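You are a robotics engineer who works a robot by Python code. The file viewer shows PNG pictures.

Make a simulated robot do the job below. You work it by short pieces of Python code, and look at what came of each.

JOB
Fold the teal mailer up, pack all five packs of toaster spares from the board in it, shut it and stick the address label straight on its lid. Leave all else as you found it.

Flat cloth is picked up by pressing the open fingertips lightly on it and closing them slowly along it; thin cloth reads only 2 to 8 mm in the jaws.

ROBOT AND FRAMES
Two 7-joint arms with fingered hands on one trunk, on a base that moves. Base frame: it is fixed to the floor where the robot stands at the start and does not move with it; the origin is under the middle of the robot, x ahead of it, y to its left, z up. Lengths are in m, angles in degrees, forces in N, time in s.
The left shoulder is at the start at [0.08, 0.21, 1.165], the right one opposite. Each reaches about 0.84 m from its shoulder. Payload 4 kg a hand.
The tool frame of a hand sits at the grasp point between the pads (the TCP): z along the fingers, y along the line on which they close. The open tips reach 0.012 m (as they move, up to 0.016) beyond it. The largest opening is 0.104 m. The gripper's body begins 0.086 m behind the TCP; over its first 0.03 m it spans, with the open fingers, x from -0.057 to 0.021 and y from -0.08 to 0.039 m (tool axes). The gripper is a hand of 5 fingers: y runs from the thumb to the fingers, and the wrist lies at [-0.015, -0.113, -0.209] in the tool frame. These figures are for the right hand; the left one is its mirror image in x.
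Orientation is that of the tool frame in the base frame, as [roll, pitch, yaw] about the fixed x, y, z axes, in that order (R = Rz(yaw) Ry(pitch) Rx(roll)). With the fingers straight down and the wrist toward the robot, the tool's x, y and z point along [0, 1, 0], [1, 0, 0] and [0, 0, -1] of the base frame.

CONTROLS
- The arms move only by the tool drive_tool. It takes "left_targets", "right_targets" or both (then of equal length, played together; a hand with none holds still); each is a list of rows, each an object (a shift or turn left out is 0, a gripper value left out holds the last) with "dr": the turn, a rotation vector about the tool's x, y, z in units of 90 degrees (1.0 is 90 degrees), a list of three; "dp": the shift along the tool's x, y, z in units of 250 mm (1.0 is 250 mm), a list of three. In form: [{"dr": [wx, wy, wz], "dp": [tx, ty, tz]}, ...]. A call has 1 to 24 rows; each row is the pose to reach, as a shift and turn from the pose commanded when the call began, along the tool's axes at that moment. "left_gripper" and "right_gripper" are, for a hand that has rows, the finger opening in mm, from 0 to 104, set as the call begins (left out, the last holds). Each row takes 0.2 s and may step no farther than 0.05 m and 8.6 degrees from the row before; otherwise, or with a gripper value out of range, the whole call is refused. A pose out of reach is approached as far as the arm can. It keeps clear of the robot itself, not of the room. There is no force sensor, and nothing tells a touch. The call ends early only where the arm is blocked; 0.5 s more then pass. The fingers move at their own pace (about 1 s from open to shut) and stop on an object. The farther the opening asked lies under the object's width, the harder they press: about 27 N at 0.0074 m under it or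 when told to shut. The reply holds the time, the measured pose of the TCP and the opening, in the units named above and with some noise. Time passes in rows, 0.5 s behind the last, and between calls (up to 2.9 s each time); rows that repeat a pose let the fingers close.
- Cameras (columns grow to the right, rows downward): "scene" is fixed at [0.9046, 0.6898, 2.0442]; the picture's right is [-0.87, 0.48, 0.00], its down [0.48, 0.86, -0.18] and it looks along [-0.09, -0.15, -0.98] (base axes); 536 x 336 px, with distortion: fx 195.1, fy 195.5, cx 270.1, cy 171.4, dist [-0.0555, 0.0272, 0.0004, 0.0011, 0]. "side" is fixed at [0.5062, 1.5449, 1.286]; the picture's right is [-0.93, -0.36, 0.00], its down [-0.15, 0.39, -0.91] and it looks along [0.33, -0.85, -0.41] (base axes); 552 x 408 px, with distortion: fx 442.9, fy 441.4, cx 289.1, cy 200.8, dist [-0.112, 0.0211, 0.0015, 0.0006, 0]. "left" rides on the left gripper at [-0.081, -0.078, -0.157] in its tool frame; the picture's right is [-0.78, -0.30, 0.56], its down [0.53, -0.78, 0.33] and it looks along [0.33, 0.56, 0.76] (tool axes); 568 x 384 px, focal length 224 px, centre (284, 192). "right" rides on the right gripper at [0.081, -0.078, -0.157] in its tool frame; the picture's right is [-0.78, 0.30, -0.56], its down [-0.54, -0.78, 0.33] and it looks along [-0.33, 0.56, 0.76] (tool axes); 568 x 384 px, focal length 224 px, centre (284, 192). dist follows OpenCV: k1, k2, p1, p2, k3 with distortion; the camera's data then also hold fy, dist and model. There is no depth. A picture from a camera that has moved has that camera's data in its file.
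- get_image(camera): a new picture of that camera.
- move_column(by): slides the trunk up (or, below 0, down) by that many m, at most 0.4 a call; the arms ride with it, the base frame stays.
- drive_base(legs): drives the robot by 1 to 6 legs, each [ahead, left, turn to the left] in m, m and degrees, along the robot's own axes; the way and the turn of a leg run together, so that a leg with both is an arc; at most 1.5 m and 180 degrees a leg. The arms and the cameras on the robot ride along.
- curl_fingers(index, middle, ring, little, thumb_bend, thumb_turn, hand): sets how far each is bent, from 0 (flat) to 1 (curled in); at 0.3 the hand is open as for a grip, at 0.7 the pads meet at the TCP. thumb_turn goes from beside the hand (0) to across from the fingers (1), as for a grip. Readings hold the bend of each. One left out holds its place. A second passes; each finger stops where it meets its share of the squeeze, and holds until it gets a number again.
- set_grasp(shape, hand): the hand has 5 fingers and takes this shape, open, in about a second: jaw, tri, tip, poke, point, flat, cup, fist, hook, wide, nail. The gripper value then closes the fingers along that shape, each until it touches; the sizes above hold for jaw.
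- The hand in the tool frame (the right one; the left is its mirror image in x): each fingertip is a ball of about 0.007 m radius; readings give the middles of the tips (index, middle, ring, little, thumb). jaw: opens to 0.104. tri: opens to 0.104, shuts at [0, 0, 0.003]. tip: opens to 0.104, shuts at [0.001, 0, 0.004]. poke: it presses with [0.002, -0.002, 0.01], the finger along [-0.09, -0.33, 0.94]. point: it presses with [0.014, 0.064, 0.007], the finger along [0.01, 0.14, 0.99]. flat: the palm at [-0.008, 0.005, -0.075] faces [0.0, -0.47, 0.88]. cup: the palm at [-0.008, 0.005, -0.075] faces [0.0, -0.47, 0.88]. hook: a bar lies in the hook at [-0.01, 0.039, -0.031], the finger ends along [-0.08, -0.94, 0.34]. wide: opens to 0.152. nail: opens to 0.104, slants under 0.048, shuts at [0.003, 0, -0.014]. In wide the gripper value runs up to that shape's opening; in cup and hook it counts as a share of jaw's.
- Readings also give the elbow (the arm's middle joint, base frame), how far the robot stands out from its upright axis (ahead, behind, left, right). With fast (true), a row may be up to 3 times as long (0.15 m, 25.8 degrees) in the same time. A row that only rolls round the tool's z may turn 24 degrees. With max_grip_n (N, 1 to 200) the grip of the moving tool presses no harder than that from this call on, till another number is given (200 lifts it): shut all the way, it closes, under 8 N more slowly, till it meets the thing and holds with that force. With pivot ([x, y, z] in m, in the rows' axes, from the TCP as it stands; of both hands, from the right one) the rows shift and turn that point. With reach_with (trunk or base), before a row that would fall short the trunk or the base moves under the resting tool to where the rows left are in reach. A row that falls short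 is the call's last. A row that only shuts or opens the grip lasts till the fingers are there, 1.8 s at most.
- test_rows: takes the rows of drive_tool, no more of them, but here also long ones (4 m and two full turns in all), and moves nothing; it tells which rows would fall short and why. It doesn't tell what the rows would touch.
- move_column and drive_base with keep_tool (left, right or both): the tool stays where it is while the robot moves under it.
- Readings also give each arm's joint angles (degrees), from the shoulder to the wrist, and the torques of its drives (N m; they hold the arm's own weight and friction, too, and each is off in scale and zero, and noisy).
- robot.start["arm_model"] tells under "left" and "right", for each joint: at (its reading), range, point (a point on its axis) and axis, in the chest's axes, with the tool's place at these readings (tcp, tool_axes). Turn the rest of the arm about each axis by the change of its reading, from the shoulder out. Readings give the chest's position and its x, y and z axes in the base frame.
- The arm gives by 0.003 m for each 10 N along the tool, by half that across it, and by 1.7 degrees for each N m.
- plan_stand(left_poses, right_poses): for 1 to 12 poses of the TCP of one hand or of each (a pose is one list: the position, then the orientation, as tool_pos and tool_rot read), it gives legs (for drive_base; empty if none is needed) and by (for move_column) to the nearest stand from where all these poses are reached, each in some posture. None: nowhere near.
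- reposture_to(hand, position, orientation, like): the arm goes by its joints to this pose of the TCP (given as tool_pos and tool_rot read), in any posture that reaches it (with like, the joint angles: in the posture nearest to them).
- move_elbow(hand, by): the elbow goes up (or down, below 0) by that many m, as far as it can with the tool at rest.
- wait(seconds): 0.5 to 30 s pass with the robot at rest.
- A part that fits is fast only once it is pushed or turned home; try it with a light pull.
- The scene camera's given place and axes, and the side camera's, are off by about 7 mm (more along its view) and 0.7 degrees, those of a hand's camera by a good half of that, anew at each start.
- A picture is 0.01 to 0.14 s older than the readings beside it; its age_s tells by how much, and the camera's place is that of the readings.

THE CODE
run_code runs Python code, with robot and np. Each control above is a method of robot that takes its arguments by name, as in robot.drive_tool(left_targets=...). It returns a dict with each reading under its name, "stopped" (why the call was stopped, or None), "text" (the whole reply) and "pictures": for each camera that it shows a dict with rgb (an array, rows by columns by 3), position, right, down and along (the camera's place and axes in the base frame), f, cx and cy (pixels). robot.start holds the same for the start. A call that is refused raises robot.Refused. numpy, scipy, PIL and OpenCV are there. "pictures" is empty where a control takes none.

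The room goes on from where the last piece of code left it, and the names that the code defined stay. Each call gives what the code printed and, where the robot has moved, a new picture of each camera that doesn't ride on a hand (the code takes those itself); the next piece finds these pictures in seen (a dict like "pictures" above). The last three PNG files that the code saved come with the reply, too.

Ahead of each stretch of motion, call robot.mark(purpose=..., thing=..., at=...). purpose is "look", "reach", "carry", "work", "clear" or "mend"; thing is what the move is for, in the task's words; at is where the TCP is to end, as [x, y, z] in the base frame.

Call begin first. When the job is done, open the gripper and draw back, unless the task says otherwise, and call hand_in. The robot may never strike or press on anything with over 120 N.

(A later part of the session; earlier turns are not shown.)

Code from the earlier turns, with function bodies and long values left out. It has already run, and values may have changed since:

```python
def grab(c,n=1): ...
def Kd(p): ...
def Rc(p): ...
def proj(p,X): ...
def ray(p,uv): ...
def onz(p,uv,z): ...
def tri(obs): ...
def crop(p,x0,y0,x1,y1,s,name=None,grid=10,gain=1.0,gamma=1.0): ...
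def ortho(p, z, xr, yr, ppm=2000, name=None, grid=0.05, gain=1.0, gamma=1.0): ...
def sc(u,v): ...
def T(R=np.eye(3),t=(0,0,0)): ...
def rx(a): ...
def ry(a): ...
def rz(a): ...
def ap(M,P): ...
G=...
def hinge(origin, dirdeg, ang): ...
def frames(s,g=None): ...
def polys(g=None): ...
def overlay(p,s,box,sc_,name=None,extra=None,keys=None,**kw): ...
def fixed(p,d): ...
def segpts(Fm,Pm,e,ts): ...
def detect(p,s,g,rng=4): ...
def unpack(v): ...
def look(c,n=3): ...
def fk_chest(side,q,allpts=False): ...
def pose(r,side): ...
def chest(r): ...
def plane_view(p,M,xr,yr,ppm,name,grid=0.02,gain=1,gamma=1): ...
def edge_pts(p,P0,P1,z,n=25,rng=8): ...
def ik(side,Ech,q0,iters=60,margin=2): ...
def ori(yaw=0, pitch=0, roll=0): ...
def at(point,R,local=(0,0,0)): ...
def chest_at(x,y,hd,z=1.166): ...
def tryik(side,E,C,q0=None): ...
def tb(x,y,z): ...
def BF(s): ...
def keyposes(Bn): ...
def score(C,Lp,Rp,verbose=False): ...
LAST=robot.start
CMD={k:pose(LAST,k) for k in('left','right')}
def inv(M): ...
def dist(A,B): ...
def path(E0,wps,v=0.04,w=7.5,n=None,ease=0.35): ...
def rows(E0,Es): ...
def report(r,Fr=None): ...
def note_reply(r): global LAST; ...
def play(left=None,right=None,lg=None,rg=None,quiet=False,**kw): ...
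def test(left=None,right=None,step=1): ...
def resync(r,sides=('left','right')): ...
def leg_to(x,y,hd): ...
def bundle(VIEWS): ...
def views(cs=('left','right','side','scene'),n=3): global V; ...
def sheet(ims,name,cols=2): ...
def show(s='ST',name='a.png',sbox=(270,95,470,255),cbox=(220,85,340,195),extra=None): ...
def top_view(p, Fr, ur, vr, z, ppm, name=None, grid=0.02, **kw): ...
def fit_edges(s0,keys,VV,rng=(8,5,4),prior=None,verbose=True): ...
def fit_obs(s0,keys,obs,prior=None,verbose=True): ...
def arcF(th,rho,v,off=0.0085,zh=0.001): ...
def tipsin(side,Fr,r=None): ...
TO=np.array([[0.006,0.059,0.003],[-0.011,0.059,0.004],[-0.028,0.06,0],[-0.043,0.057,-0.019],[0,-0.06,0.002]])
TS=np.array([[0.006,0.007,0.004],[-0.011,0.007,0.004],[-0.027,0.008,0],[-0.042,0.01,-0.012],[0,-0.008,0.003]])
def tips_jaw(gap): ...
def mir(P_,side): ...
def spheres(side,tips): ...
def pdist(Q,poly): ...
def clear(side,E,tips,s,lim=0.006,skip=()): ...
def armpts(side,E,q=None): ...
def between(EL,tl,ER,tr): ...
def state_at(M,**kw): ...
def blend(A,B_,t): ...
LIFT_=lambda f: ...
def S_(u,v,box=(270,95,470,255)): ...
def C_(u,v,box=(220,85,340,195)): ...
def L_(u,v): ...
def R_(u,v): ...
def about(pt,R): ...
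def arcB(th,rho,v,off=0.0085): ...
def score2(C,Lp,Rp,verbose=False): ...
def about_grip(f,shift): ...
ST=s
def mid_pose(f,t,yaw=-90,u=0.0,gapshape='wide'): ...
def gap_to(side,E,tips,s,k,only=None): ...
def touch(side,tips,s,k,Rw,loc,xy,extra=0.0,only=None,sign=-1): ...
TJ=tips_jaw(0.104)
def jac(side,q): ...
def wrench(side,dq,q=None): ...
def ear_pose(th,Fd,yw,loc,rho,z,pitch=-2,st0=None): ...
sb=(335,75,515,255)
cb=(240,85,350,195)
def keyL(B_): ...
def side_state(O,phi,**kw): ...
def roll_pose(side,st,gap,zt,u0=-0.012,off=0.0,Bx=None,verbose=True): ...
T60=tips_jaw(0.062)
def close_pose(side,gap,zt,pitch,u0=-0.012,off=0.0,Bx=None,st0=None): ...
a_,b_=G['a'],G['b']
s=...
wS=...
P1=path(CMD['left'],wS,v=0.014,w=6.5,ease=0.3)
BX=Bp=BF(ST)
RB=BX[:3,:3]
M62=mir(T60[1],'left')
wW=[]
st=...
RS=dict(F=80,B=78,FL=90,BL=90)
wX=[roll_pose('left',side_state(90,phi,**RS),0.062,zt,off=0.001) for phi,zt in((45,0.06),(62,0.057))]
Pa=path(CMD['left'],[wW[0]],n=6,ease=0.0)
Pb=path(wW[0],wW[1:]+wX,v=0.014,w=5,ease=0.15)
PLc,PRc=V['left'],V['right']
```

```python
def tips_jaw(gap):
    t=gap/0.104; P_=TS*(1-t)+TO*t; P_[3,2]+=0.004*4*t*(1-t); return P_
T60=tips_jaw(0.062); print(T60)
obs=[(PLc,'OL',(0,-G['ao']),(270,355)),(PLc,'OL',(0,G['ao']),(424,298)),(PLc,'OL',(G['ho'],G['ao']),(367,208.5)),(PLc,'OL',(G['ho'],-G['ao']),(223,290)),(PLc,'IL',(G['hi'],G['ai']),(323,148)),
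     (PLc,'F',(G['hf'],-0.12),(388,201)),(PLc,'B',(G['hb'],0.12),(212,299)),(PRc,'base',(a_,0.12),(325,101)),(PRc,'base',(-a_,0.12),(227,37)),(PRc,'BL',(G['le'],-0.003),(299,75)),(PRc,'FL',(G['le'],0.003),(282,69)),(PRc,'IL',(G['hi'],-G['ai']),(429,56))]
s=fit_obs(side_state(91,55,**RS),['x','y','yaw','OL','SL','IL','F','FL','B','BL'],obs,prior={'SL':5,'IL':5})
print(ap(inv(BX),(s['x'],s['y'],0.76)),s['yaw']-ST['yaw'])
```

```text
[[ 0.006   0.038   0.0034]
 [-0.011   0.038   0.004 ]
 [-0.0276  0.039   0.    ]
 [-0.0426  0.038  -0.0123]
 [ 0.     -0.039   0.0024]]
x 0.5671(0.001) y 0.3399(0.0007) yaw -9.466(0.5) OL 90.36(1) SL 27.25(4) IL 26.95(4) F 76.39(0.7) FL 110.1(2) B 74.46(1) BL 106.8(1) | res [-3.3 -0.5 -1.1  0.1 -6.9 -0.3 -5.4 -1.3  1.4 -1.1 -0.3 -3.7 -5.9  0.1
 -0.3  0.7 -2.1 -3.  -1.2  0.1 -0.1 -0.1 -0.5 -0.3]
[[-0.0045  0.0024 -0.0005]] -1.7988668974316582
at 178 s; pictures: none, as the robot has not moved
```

```python
ST.update(x=0.568,y=0.339,yaw=-9.0,F=77,B=75); BX=Bp=BF(ST); RB=BX[:3,:3]
RS=dict(F=84,B=83,FL=95,BL=95)
wX=[roll_pose('left',side_state(90,phi,**RS),0.062,zt,off=0.0) for phi,zt in((72,0.055),(90,0.05))]+[close_pose('left',0.062,0.044,27),close_pose('left',0.062,0.04,21)]
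P1=path(CMD['left'],wX,v=0.008,w=3.5,ease=0.3); print(len(P1)); test(P1,None)
robot.mark(purpose='work',thing='teal mailer: left inner wall',at=[float(x) for x in wX[-1][:3,3]])
r=play(P1,None)
print(tipsin('left',BX).round(3))
views(); show(side_state(90,116,F=87,B=86,FL=92,BL=92),'a.png',sb,cb)
```

```text
phi  72 gap 62 pitch  45.8 middleT [ 0.047  0.001 -0.008] tip [[-0.001  0.076  0.11 ]] OL/thumbT:0 OL/thumb:8 FL/thumbT:8 [  -2.   15.   -5.   62.   89.  -70. -102.]
phi  90 gap 62 pitch  36.4 middleT [ 0.049  0.001 -0.008] tip [[-0.001  0.068  0.095]] OL/thumbT:0 OL/thumb:6 FL/thumbT:8 [ -3.  15.  -8.  66.  78. -66. -92.]
gap 62 zt 0.044 pitch 27 -> phi 107 middleT [ 0.055  0.001 -0.008] TCP [[-0.012  0.097  0.064]] OL/thumbT:0 FL/thumbT:2 OL/thumb:4 FL/thumb:6 [ -4.  17. -11.  68.  67. -64. -82.]
gap 62 zt 0.040 pitch 21 -> phi 116 middleT [ 0.06   0.001 -0.008] TCP [[-0.012  0.095  0.056]] OL/thumbT:0 FL/thumbT:2 OL/thumb:3 FL/thumb:4 [ -5.  19. -13.  69.  59. -64. -76.]
10
left every row is in reach
left fingertips at the last pose, as now bent (base frame): [[0.559, 0.4, 0.827], [0.576, 0.395, 0.828], [0.592, 0.395, 0.832], [0.607, 0.395, 0.843], [0.576, 0.47, 0.801]]
reply: ["left joints allow a turn about the tool's z of: [130.0, -230.0]"]
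left pos [-0.0101  0.097   0.0738] lag mm [ 1.9  1.9 17.6] deg 2.8 gap 0.0616 q [-5, 18, -12, 72, 61, -64, -76] tq [-2.03, -1.01, -1.03, -2.91, -3.39, -0.24, -0.36]
right pos [ 0.0019 -0.0909  0.0123] lag mm [1.4 1.2 9.8] deg 1.7 gap 0.1067 q [8, 40, 28, 42, 17, -94, -114] tq [0.16, 4.13, -0.81, 1.93, -2.39, 0.01, 0.22]
t 180.3 stopped None
[[-0.016  0.06   0.085]
 [ 0.001  0.059  0.088]
 [ 0.018  0.062  0.089]
 [ 0.032  0.064  0.102]
 [-0.011  0.131  0.055]]
at 180 s; pictures: scene, side, a.png
```

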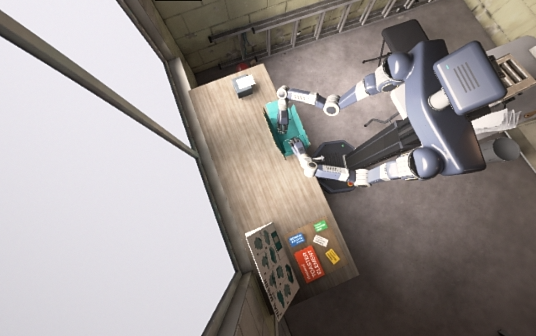

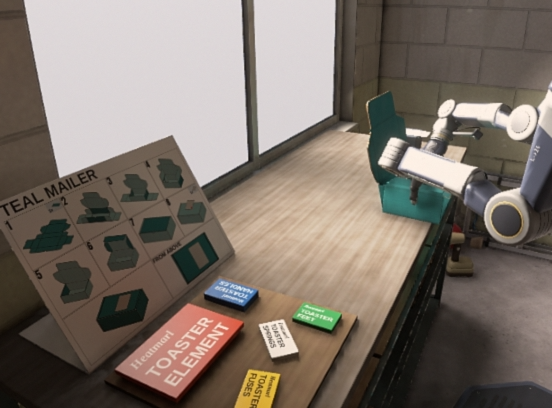

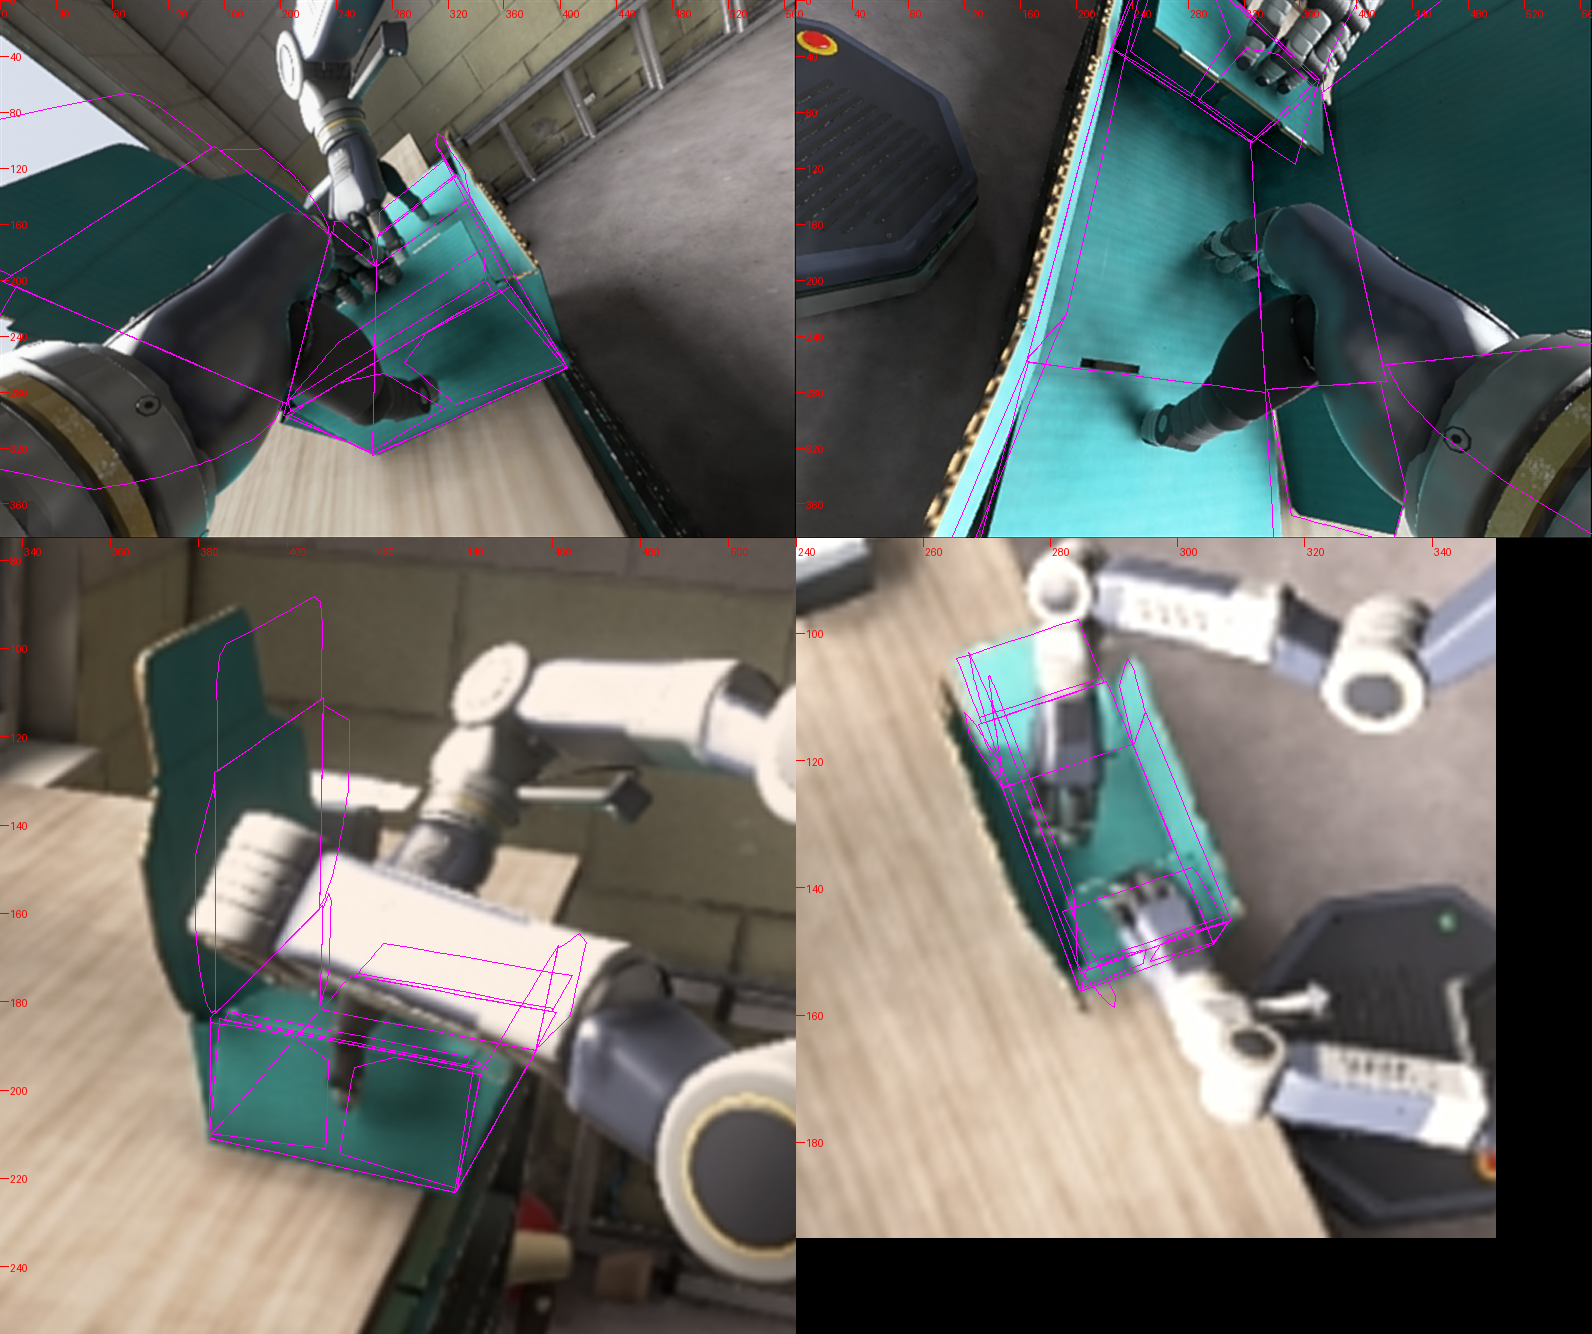

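```python
PLc,PRc=V['left'],V['right']
sheet([crop(PRc,210,0,420,160,5.5,gamma=0.45,gain=1.6,grid=20),crop(PLc,190,120,430,340,4.8,gamma=0.6,grid=20)],'b.png',cols=1)
```

```text
at 180 s; pictures: b.png
```

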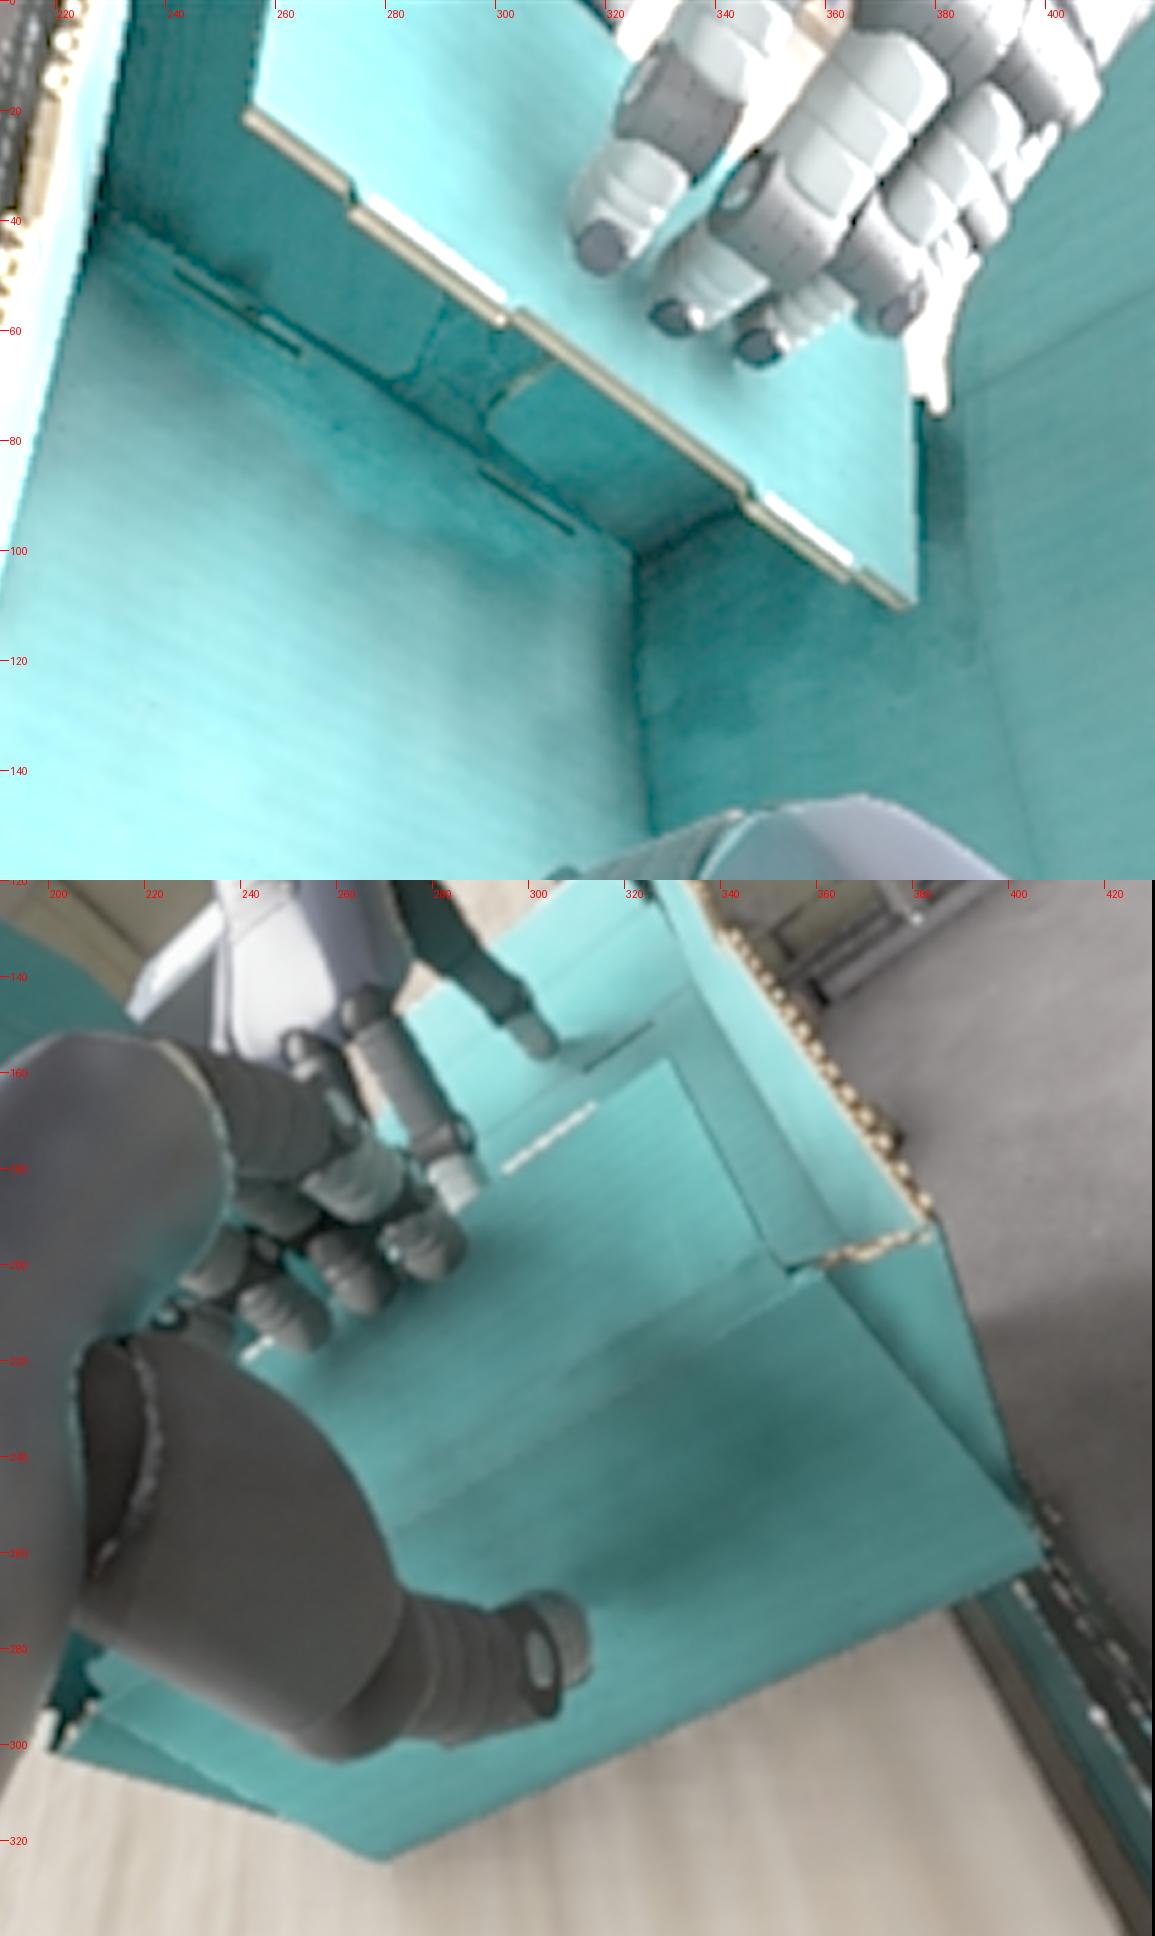

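```python
wR_=[wX[1],wX[0],roll_pose('left',side_state(90,58,**RS),0.062,0.057,off=0.001)]
M62=mir(T60[1],'left')
wR_+=[BX@at((-0.001,0.13,0.128),ori(-90,50),M62),BX@at((-0.001,0.175,0.128),ori(-90,46),M62),BX@at((0.01,0.205,0.135),ori(-90,44),M62)]
P1=path(CMD['left'],wR_,v=[0.016,0.014,0.014,0.018,0.02,0.025],w=6,ease=0.3); print(len(P1)); test(P1,None)
robot.mark(purpose='mend',thing='teal mailer: let the left side panel go',at=[float(x) for x in wR_[-1][:3,3]])
r=play(P1,None)
print(tipsin('left',BX).round(3))
views(); show(side_state(55,52,F=78,B=77,FL=95,BL=95),'a.png',sb,cb)
```

```text
phi  58 gap 62 pitch  53.7 middleT [ 0.045  0.001 -0.009] tip [[-0.001  0.085  0.119]] OL/thumbT:1 [  -1.   15.   -4.   56.   97.  -74. -110.]
13
left every row is in reach
left fingertips at the last pose, as now bent (base frame): [[0.593, 0.543, 0.896], [0.609, 0.539, 0.899], [0.626, 0.54, 0.9], [0.642, 0.544, 0.91], [0.608, 0.597, 0.844]]
reply: ["left joints allow a turn about the tool's z of: [100.0, -230.0]"]
left pos [-0.0018  0.2348  0.1127] lag mm [-0.8 -0.3  1.2] deg 0.2 gap 0.0621 q [13, 12, 2, 72, 80, -92, -97] tq [-0.22, 6.55, 1.19, 5.46, 1.21, -0.25, -0.16]
right pos [ 0.0029 -0.0915  0.0126] lag mm [ 2.4  0.7 10.1] deg 1.6 gap 0.0956 q [7, 40, 28, 43, 18, -95, -114] tq [0.13, 4.28, -0.95, 1.72, -2.45, 1.29, -0.02]
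t 183.4 stopped None
[[-0.007  0.204  0.136]
 [ 0.009  0.205  0.137]
 [ 0.026  0.207  0.139]
 [ 0.04   0.213  0.15 ]
 [-0.002  0.26   0.084]]
at 184 s; pictures: scene, side, a.png
```

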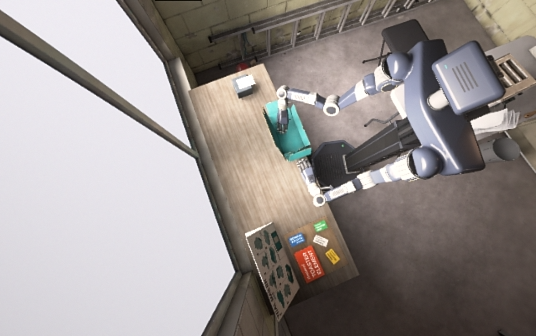

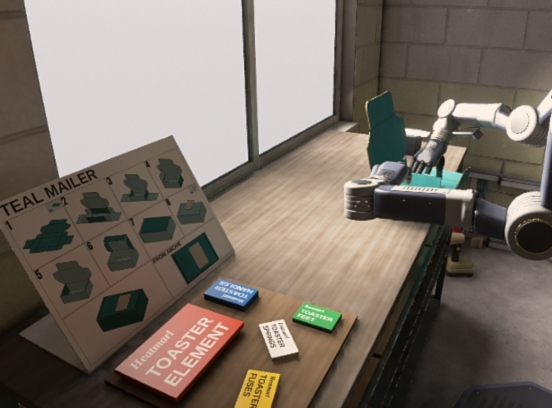

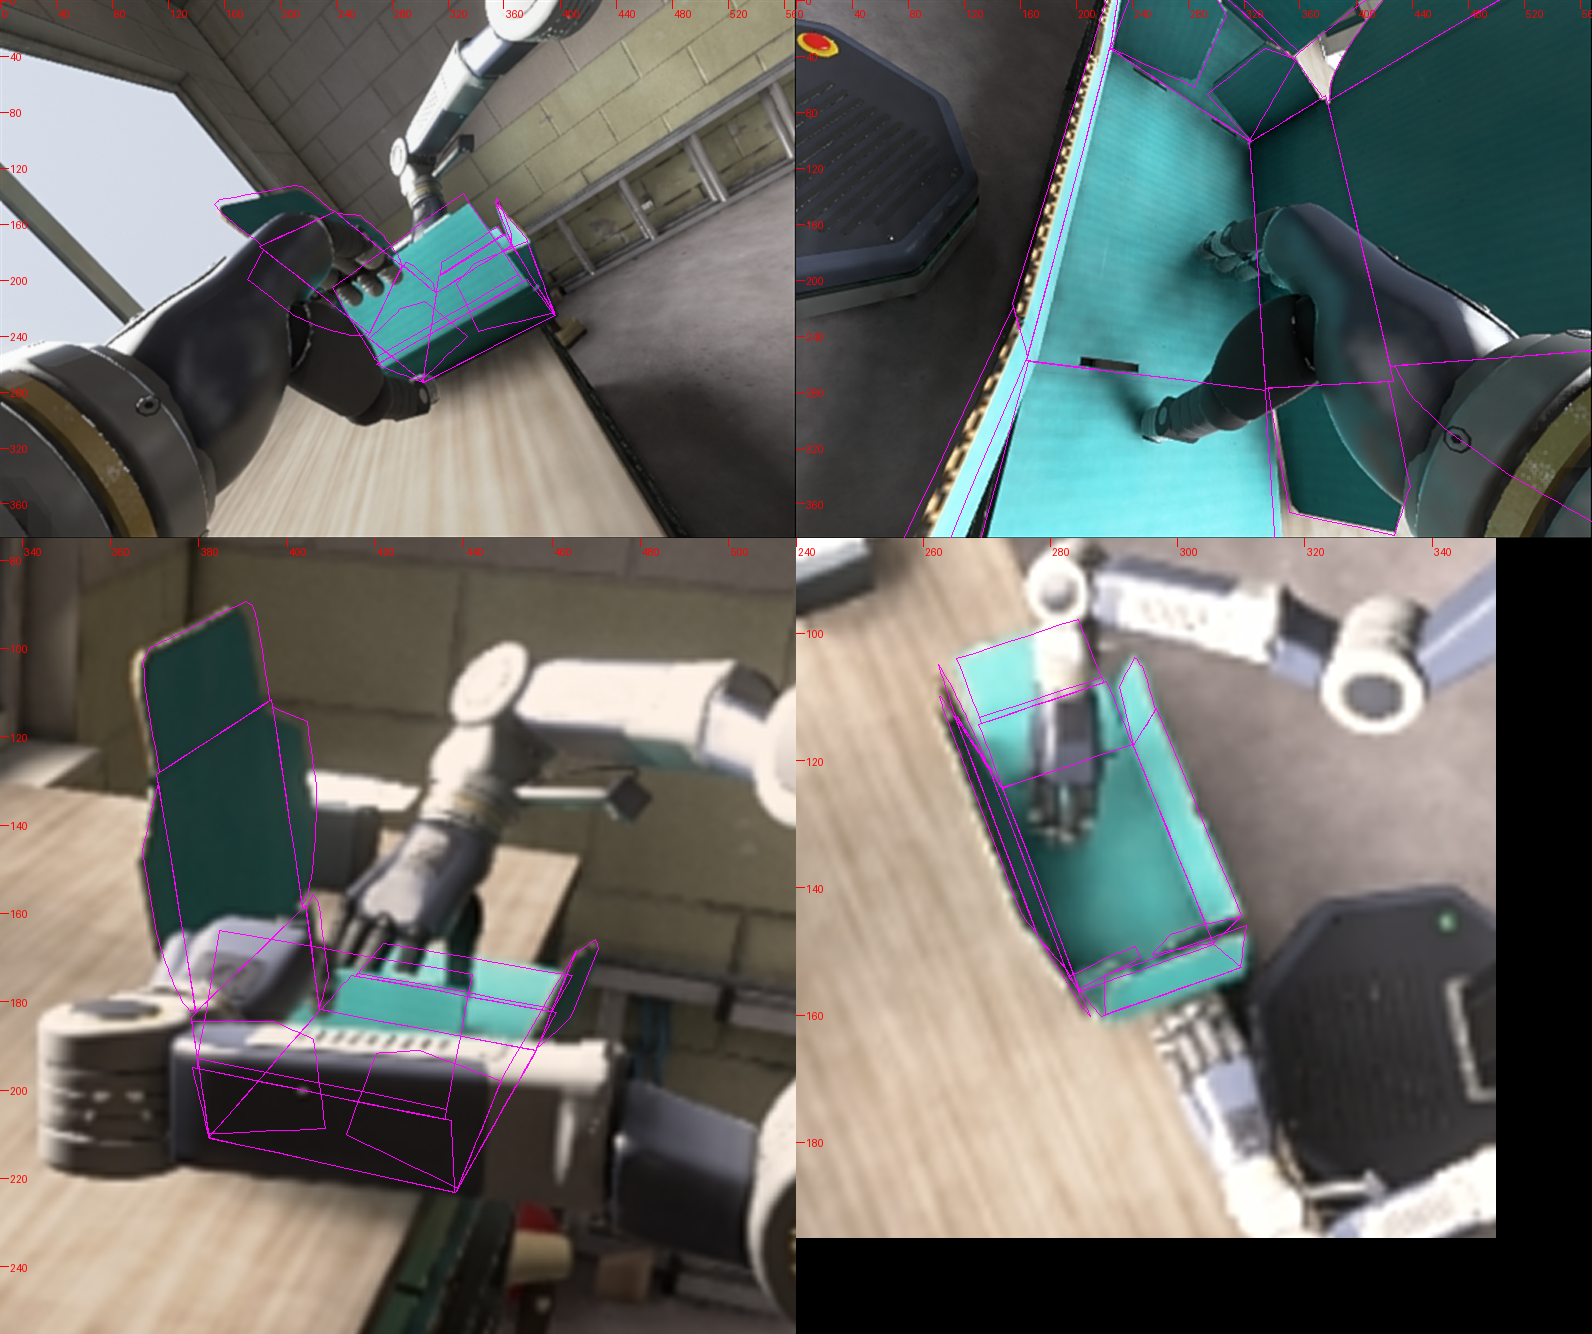

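```python
PLc,PRc,PS,PC=V['left'],V['right'],V['side'],V['scene']
sheet([crop(PRc,210,0,430,120,5.5,gamma=0.6,grid=20),crop(PLc,220,120,420,290,6,gamma=0.6,grid=20)],'b.png',cols=1)
```

```text
at 184 s; pictures: b.png
```

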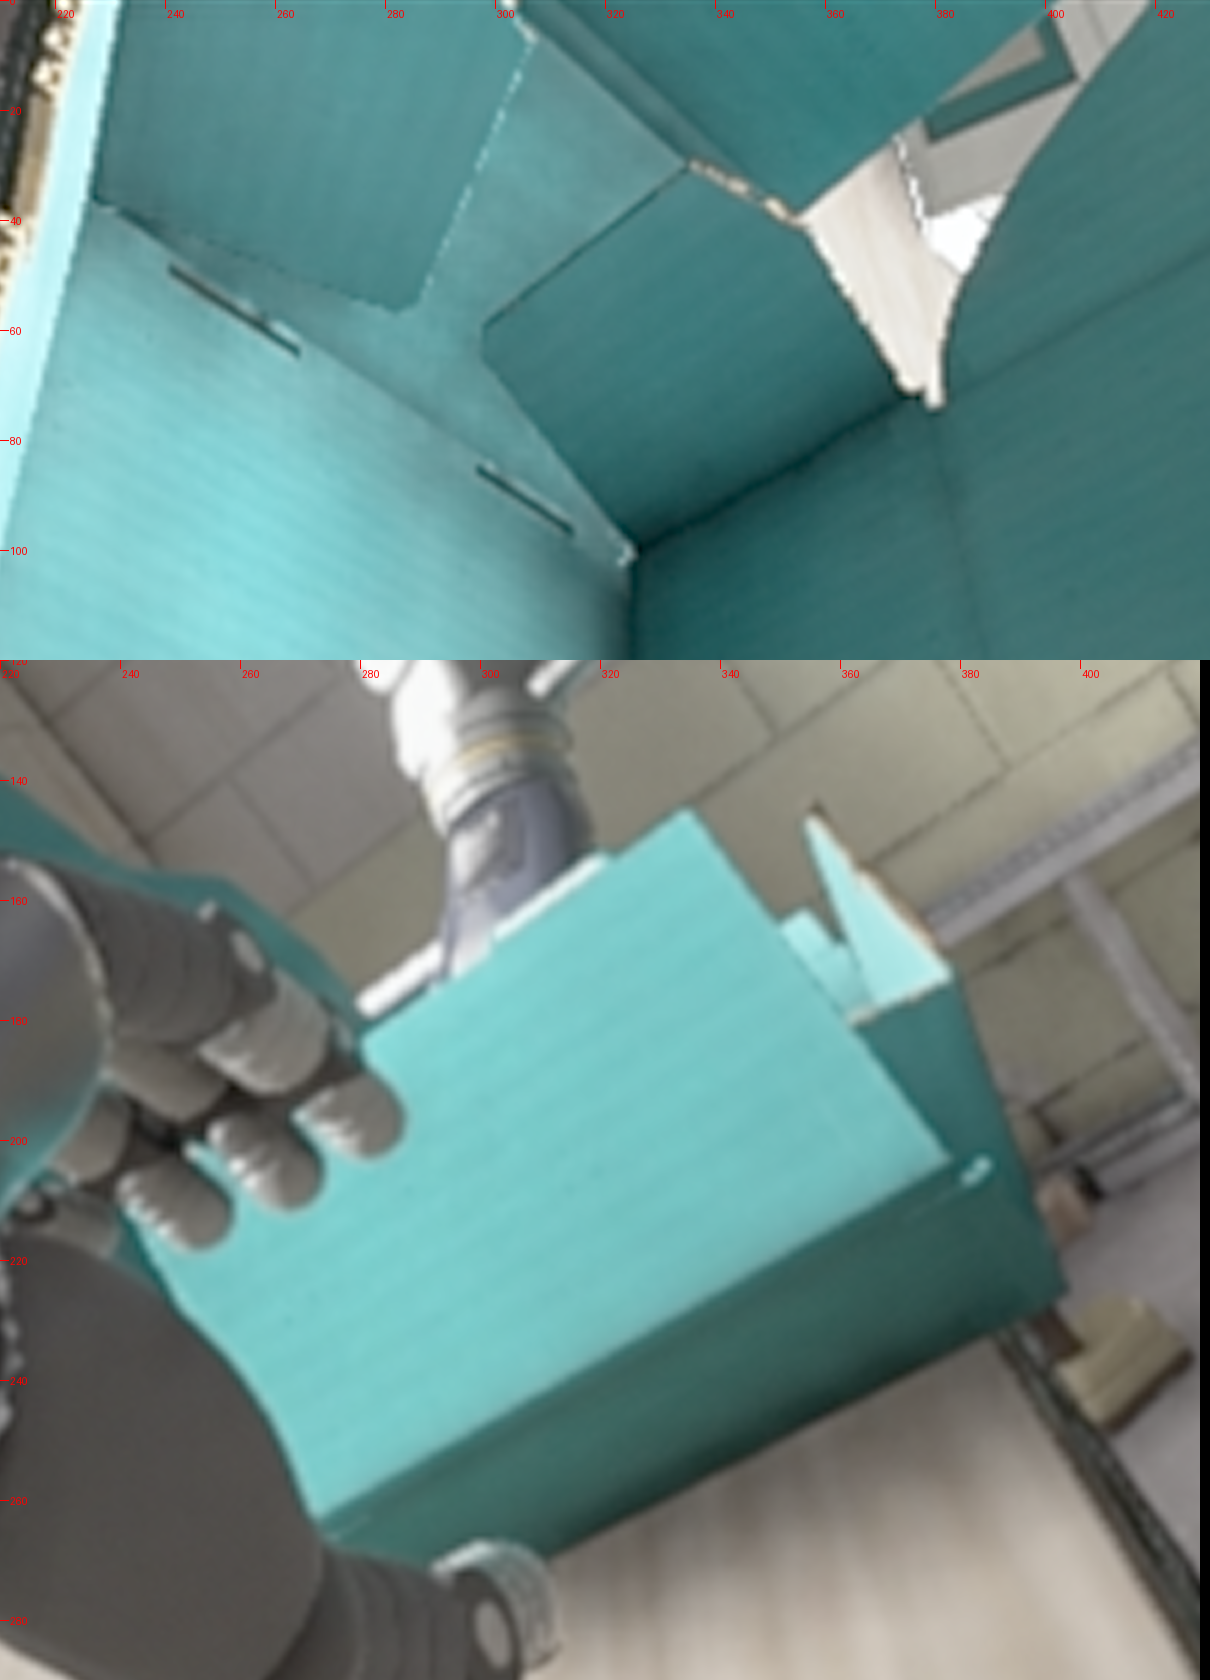

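```python
obs=[(PLc,'OL',(0,G['ao']),(397,224)),(PLc,'OL',(G['ho'],G['ao']),(384.5,205)),(PLc,'IL',(0,G['ai']),(378,203)),(PLc,'IL',(0,-G['ai']),(272,263)),(PLc,'IL',(G['hi'],G['ai']),(335,144.5)),
     (PLc,'F',(G['hf'],-0.12),(378,172)),(PRc,'base',(a_,0.12),(325,101)),(PRc,'base',(-a_,0.12),(227,37)),(PRc,'BL',(G['le'],-0.003),(297,62)),(PRc,'FL',(G['le'],0.003),(284,57)),(PRc,'IL',(0,-G['ai']),(355,38)),
     (PRc,'B',(G['hb'],0.115),(378,72)),(PS,'Tk',(G['lt'],-0.09),S_(243,603,sb)),(PRc,'F',((G['hf'],-0.12),(G['hf'],0.12)),R_(965,440))]
s=fit_obs(dict(ST,OL=48,SL=15,IL=42,F=80,B=77,FL=92,BL=92),['x','y','yaw','OL','SL','IL','F','FL','B','BL'],obs,prior={'SL':15,'IL':15,'x':3,'y':3,'yaw':1})
ST.update({k:s[k] for k in('x','y','yaw','F','B','FL','BL')}); BX=Bp=BF(ST); RB=BX[:3,:3]; SR_=dict(s)
I62=mir(T60[0],'left'); R62=mir(T60[2],'left')
# the wing from behind
for Bd in (77,84,90):
    st=dict(SR_,B=Bd); E,n,c=touch('left',T60,st,'WL',RB@ori(-88,44),I62,(0.045,-0.085)); print('B',Bd,n,c.round(3),ap(inv(BX)@E,I62).round(3),clear('left',E,T60,st,lim=0.012,skip=('WL',)),np.round(armpts('left',E)[0]))
    print('   inner edge to wing',(ap(inv(frames(st)['WL'])@frames(st)['IL'],[[d,-G['ai'],0] for d in(0,0.03,0.05,0.076)])).round(3).tolist())
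for Fd in (80,90):
    st=dict(SR_,F=Fd); E,n,c=touch('left',T60,st,'F',RB@ori(-45,30),R62,(0.058,-0.085)); print('F',Fd,n,c.round(3),ap(inv(BX)@E,R62).round(3),clear('left',E,T60,st,lim=0.012,skip=('F',)),np.round(armpts('left',E)[0]),between(E,T60,pose(LAST,'right'),TJ))
```

```text
x 0.5673(0.0009) y 0.3373(0.001) yaw -8.66(0.3) OL 47.57(0.9) SL 21.72(1e+01) IL 40.27(1e+01) F 77.2(1) FL 87.38(2) B 76.28(0.7) BL 86.62(2) | res [-0.4  0.2 -2.2  0.5 -1.5  0.2 -2.   0.5  1.  -0.9 -0.7 -2.7 -1.3  0.9
 -4.3 -1.1 -3.3 -0.1  0.5 -0.  -1.  -0.3  1.1 -0.3 -0.5 -0.5 -0. ]
B 77 index1 [ 0.07 -0.12 -0.01] [[0.123 0.159 0.159]]  [   8.   38.    1.   41.   82.  -83. -100.]
   inner edge to wing [[0.068, 0.016, 0.007], [0.06, -0.011, 0.015], [0.054, -0.03, 0.02], [0.046, -0.054, 0.028]]
B 84 index1 [ 0.069 -0.122 -0.01 ] [[0.099 0.158 0.164]]  [  8.  32.   1.  50.  81. -83. -96.]
   inner edge to wing [[0.067, 0.014, -0.001], [0.058, -0.014, 0.004], [0.052, -0.033, 0.007], [0.043, -0.057, 0.011]]
B 90 index1 [ 0.068 -0.122 -0.01 ] [[0.078 0.158 0.165]]  [  8.  28.   0.  57.  81. -83. -94.]
   inner edge to wing [[0.066, 0.013, -0.008], [0.056, -0.015, -0.006], [0.049, -0.034, -0.004], [0.041, -0.058, -0.003]]
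F 80 littleT [ 0.067 -0.101 -0.008] [[-0.102  0.085  0.056]] FL/little2:10 [ 28. -34. -49.  90.  44.  -6. -73.] L camera - R forearm 124 mm
F 90 littleT [ 0.068 -0.101 -0.009] [[-0.091  0.085  0.06 ]] FL/little2:11 [ 30. -33. -50.  90.  38.  -7. -67.] L camera - R forearm 119 mm
at 184 s; pictures: none, as the robot has not moved
```

```python
EB=[touch('left',T60,dict(SR_,B=Bd),'WL',RB@ori(-100,44),I62,(0.04,-0.08)) for Bd in (76,83,90.5)]
print([(n,c.round(3).tolist()) for E,n,c in EB]); EB=[e[0] for e in EB]
EF=[touch('left',T60,dict(SR_,F=Fd),'F',RB@ori(-58,30),R62,(0.046,-0.085)) for Fd in (77,90)]
print([(n,c.round(3).tolist()) for E,n,c in EF]); EF=[e[0] for e in EF]
sh=lambda E,du=0,dv=0,dz=0:T(t=RB@np.array([du,dv,dz]))@E
wps=[sh(EB[0],-0.03,0.055,-0.005),sh(EB[0],0.014,0.04,0),sh(EB[0],0.010,0.002,0),EB[1],EB[2]]
Pa=path(CMD['left'],wps,v=[0.035,0.025,0.02,0.014,0.009],w=7)
wps=[sh(EB[2],0.016,0.012,0),sh(EB[2],0.006,0.052,-0.004),BX@at((-0.02,0.215,0.125),ori(-80,38),R62),BX@at((-0.108,0.185,0.08),ori(-64,32),R62),sh(EF[0],-0.012,0.02,0.004),sh(EF[0],-0.005,0,0),EF[1]]
Pb=path(EB[2],wps,v=[0.015,0.025,0.04,0.04,0.035,0.018,0.007],w=7)
print(len(Pa),len(Pb))
for E in Pa: print(ap(inv(BX)@E,I62).round(3),clear('left',E,T60,SR_,lim=0.01))
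for E in Pb: print(ap(inv(BX)@E,I62).round(3),clear('left',E,T60,dict(SR_,B=87),lim=0.01))
test(Pa+Pb,None)
```

```text
[('index1', [0.064, -0.117, -0.01]), ('index1', [0.063, -0.117, -0.01]), ('indexT', [0.04, -0.08, -0.008])]
[('littleT', [0.054, -0.099, -0.008]), ('littleT', [0.056, -0.099, -0.008])]
13 19
[[0.019 0.21  0.139]] 
[[0.046 0.211 0.143]] 
[[0.073 0.21  0.147]] 
[[0.099 0.208 0.15 ]] 
[[0.127 0.201 0.153]] 
[[0.136 0.186 0.154]] 
[[0.134 0.16  0.154]] 
[[0.126 0.155 0.155]] WL/index1:5 WL/index2:7 WL/indexT:9
[[0.11  0.154 0.157]] WL/index1:-10 WL/index2:-8 WL/indexT:-6 WL/middle1:3 WL/middle2:5 WL/middleT:10
[[0.097 0.153 0.159]] WL/middle1:-9 WL/middle2:-8 WL/middleT:-3 WL/indexT:2 WL/index2:2 WL/index1:3 WL/ring1:8
[[0.089 0.152 0.16 ]] WL/middleT:-5 WL/middle2:-4 WL/middle1:-2 WL/ring1:-1 WL/ring2:1 WL/ringT:3
[[0.082 0.152 0.16 ]] WL/ring1:-7 WL/ring2:-6 WL/ringT:-4 WL/middleT:2 WL/middle1:3 WL/middle2:3
[[0.077 0.153 0.161]] WL/ring2:-8 WL/ringT:-8 WL/ring1:-7 WL/middleT:6 WL/middle1:7 WL/littleT:7 WL/middle2:7
[[0.088 0.157 0.161]] WL/indexT:1 WL/index2:2 WL/index1:4
[[0.093 0.164 0.161]] WL/indexT:8 WL/index2:9
[[0.09  0.179 0.16 ]] WL/indexT:8 WL/index2:9
[[0.084 0.202 0.157]] 
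[[0.074 0.21  0.153]] 
[[0.043 0.214 0.146]] 
[[0.    0.213 0.136]] 
[[-0.042  0.21   0.125]] 
[[-0.077  0.201  0.112]] 
[[-0.113  0.187  0.095]] 
[[-0.136  0.171  0.078]] 
[[-0.145  0.147  0.064]] 
[[-0.148  0.111  0.05 ]] 
[[-0.146  0.085  0.042]] 
[[-0.14   0.068  0.039]] F/littleT:6 F/little2:7
[[-0.136  0.066  0.039]] F/littleT:2 F/little2:3 F/little1:7 FL/little2:7 FL/little1:8 F/ring2:10
[[-0.132  0.066  0.039]] F/littleT:-2 F/little2:-2 F/little1:3 FL/little2:4 FL/little1:5 F/ring2:5 F/ring1:7
[[-0.127  0.066  0.041]] F/littleT:-7 F/little2:-7 F/little1:0 F/ring2:1 FL/little2:1 FL/little1:3 F/ringT:4
[[-0.122  0.066  0.044]] F/little2:-6 F/littleT:-4 F/ring2:-4 F/ringT:-2 FL/little2:1 F/little1:1 F/ring1:4
left left hand would fall short: row 5 (row 5: joint 4 at its end (1 is at the shoulder); short by 0.008 m and 0.0 degrees; another posture of the arm reaches the last pose; with reach_with the robot looks for a place from which the rows are in reach)
left fingertips at the last pose, as now bent (base frame): [[0.457, 0.421, 0.805], [0.472, 0.428, 0.805], [0.486, 0.436, 0.809], [0.499, 0.445, 0.82], [0.436, 0.485, 0.767]]
at 186 s; pictures: scene, side
```

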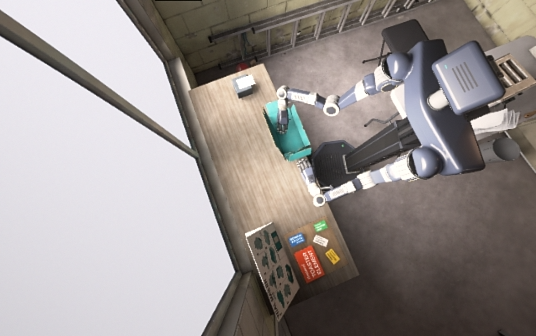

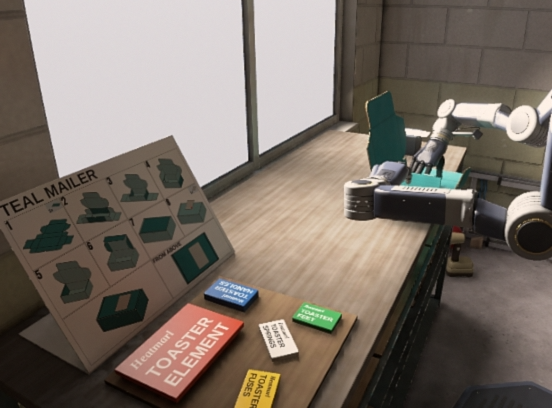

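```python
for yw,pt,rl in((-100,25,0),(-97,15,0),(-90,25,-10),(-90,25,10),(-102,30,0)):
  for xy in((0.025,-0.05),(0.02,-0.03)):
    out=[]
    for Bd in (76,90.5):
        st=dict(SR_,B=Bd); E,n,c=touch('left',T60,st,'WL',RB@ori(yw,pt,rl),I62,xy); q,e,_=armpts('left',sh(E,0.012 if Bd<80 else 0))
        out.append('%s %s %s el %d e %.3f %s'%(n,c.round(3),ap(inv(BX)@E,I62).round(3),q[3],e,clear('left',E,T60,st,lim=0.008,skip=('WL',))))
    print(yw,pt,rl,xy,'\n   ','\n    '.join(out))
```

```text
-100 25 0 (0.025, -0.05) 
    index1 [ 0.037 -0.091 -0.01 ] [[0.122 0.14  0.123]] el 19 e 0.000 
    indexT [ 0.025 -0.05  -0.009] [[0.08  0.138 0.131]] el 47 e 0.000 IL/index2:6
-100 25 0 (0.02, -0.03) 
    index1 [ 0.032 -0.071 -0.01 ] [[0.118 0.135 0.103]] el 13 e 0.000 
    indexT [ 0.02  -0.03  -0.008] [[0.081 0.133 0.111]] el 42 e 0.000 IL/index2:7
-97 15 0 (0.025, -0.05) 
    index1 [ 0.03  -0.092 -0.01 ] [[0.125 0.14  0.122]] el 33 e 0.000 
    index1 [ 0.028 -0.094 -0.01 ] [[0.082 0.138 0.131]] el 55 e 0.000 
-97 15 0 (0.02, -0.03) 
    palm [ 0.066 -0.107 -0.014] [[0.122 0.136 0.102]] el 29 e 0.000 
    index1 [ 0.023 -0.074 -0.01 ] [[0.083 0.133 0.111]] el 51 e 0.000 
-90 25 -10 (0.025, -0.05) 
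    index1 [ 0.036 -0.092 -0.01 ] [[0.117 0.139 0.124]] el 31 e 0.000 
    indexT [ 0.025 -0.05  -0.009] [[0.08  0.138 0.131]] el 52 e 0.000 IL/index2:7
-90 25 -10 (0.02, -0.03) 
    index1 [ 0.031 -0.072 -0.01 ] [[0.113 0.134 0.105]] el 28 e 0.000 
    indexT [ 0.02  -0.03  -0.008] [[0.081 0.133 0.111]] el 48 e 0.000 
-90 25 10 (0.025, -0.05) 
    index1 [ 0.071 -0.105 -0.01 ] [[0.134 0.142 0.12 ]] el 44 e 0.000 
    index1 [ 0.036 -0.092 -0.01 ] [[0.089 0.14  0.131]] el 64 e 0.000 
-90 25 10 (0.02, -0.03) 
    index1 [ 0.066 -0.085 -0.01 ] [[0.13  0.137 0.1  ]] el 41 e 0.000 
    index1 [ 0.031 -0.072 -0.01 ] [[0.089 0.135 0.111]] el 60 e 0.000 IL/index2:6 IL/index1:8
-102 30 0 (0.025, -0.05) 
    index1 [ 0.04  -0.091 -0.01 ] [[0.12  0.139 0.123]] el 4 e 0.001 
    indexT [ 0.025 -0.05  -0.008] [[0.08  0.138 0.131]] el 39 e 0.000 IL/index2:6
-102 30 0 (0.02, -0.03) 
    index1 [ 0.035 -0.071 -0.01 ] [[0.116 0.135 0.104]] el 4 e 0.005 
    indexT [ 0.02  -0.03  -0.008] [[0.081 0.133 0.111]] el 34 e 0.000 IL/index2:5 IL/index1:7
at 186 s; pictures: none, as the robot has not moved
```

```python
EB=[touch('left',T60,dict(SR_,B=Bd),'WL',RB@ori(-90,22,-8),I62,(0.022,-0.045)) for Bd in (76,83,90.5)]
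print([(n,c.round(3).tolist()) for E,n,c in EB]); EB=[e[0] for e in EB]
wps=[sh(EB[0],-0.035,0.075,0.008),sh(EB[0],0.008,0.058,0.003),sh(EB[0],0.008,0.004,0),EB[1],EB[2]]
Pa=path(CMD['left'],wps,v=[0.035,0.025,0.022,0.012,0.008],w=7)
wps=[sh(EB[2],0.014,0.014,0),sh(EB[2],0.008,0.068,-0.002),BX@at((-0.02,0.215,0.115),ori(-80,28),R62),BX@at((-0.108,0.185,0.078),ori(-64,30),R62),sh(EF[0],-0.012,0.02,0.004),sh(EF[0],-0.005,0,0),EF[1]]
Pb=path(EB[2],wps,v=[0.015,0.028,0.04,0.04,0.035,0.018,0.007],w=7)
for E in Pa[:8]: print(ap(inv(BX)@E,I62).round(3),clear('left',E,T60,SR_,lim=0.01))
for E in Pb[:14]: print(ap(inv(BX)@E,I62).round(3),clear('left',E,T60,dict(SR_,B=87),lim=0.01))
t_=robot.test_rows(left_targets=rows(CMD['left'],Pa))['text']; print(t_[:200])
if 'every row is in reach' in t_:
    robot.mark(purpose='mend',thing='teal mailer: back wall upright',at=[float(x) for x in EB[2][:3,3]])
    r=play(Pa,None)
    views(); show(dict(SR_,B=88),'a.png',sb,cb)
```

```text
[('index1', [0.031, -0.088, -0.01]), ('index1', [0.03, -0.088, -0.01]), ('indexT', [0.022, -0.045, -0.008])]
[[0.013 0.208 0.135]] 
[[0.033 0.209 0.134]] 
[[0.055 0.21  0.131]] 
[[0.078 0.211 0.128]] 
[[0.104 0.208 0.125]] 
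[[0.125 0.196 0.122]] 
[[0.128 0.172 0.12 ]] 
[[0.128 0.145 0.119]] 
[[0.089 0.14  0.126]] WL/indexT:2 WL/index2:3 WL/index1:3
[[0.094 0.148 0.126]] WL/indexT:9 WL/index2:9 WL/index1:10
[[0.093 0.167 0.125]] 
[[0.09  0.194 0.124]] 
[[0.084 0.208 0.123]] 
[[0.056 0.213 0.121]] 
[[0.011 0.213 0.118]] 
[[-0.037  0.21   0.114]] 
[[-0.074  0.204  0.106]] 
[[-0.111  0.189  0.092]] 
[[-0.136  0.173  0.077]] 
[[-0.145  0.149  0.063]] 
[[-0.148  0.113  0.05 ]] 
[[-0.146  0.086  0.042]] 
every row is in reach
left fingertips at the last pose, as now bent (base frame): [[0.667, 0.459, 0.886], [0.683, 0.456, 0.884], [0.7, 0.454, 0.886], [0.716, 0.455, 0.895], [0.68, 0.53, 0.858]]
reply: ["left joints allow a turn about the tool's z of: [50.0, -210.0]"]
left pos [0.0846 0.1706 0.1136] lag mm [-0.2 -1.  -0.1] deg 0.2 gap 0.0605 q [4, 35, -6, 56, 63, -82, -76] tq [-1.23, 10.82, 1.5, 5.39, 1.31, -0.42, -0.17]
right pos [ 0.0028 -0.0898  0.0125] lag mm [ 2.4  0.6 10. ] deg 1.5 gap 0.0956 q [7, 40, 28, 43, 18, -95, -114] tq [0.33, 4.42, -0.89, 1.68, -2.35, 1.42, -0.06]
t 191.2 stopped None
at 192 s; pictures: scene, side, a.png
```

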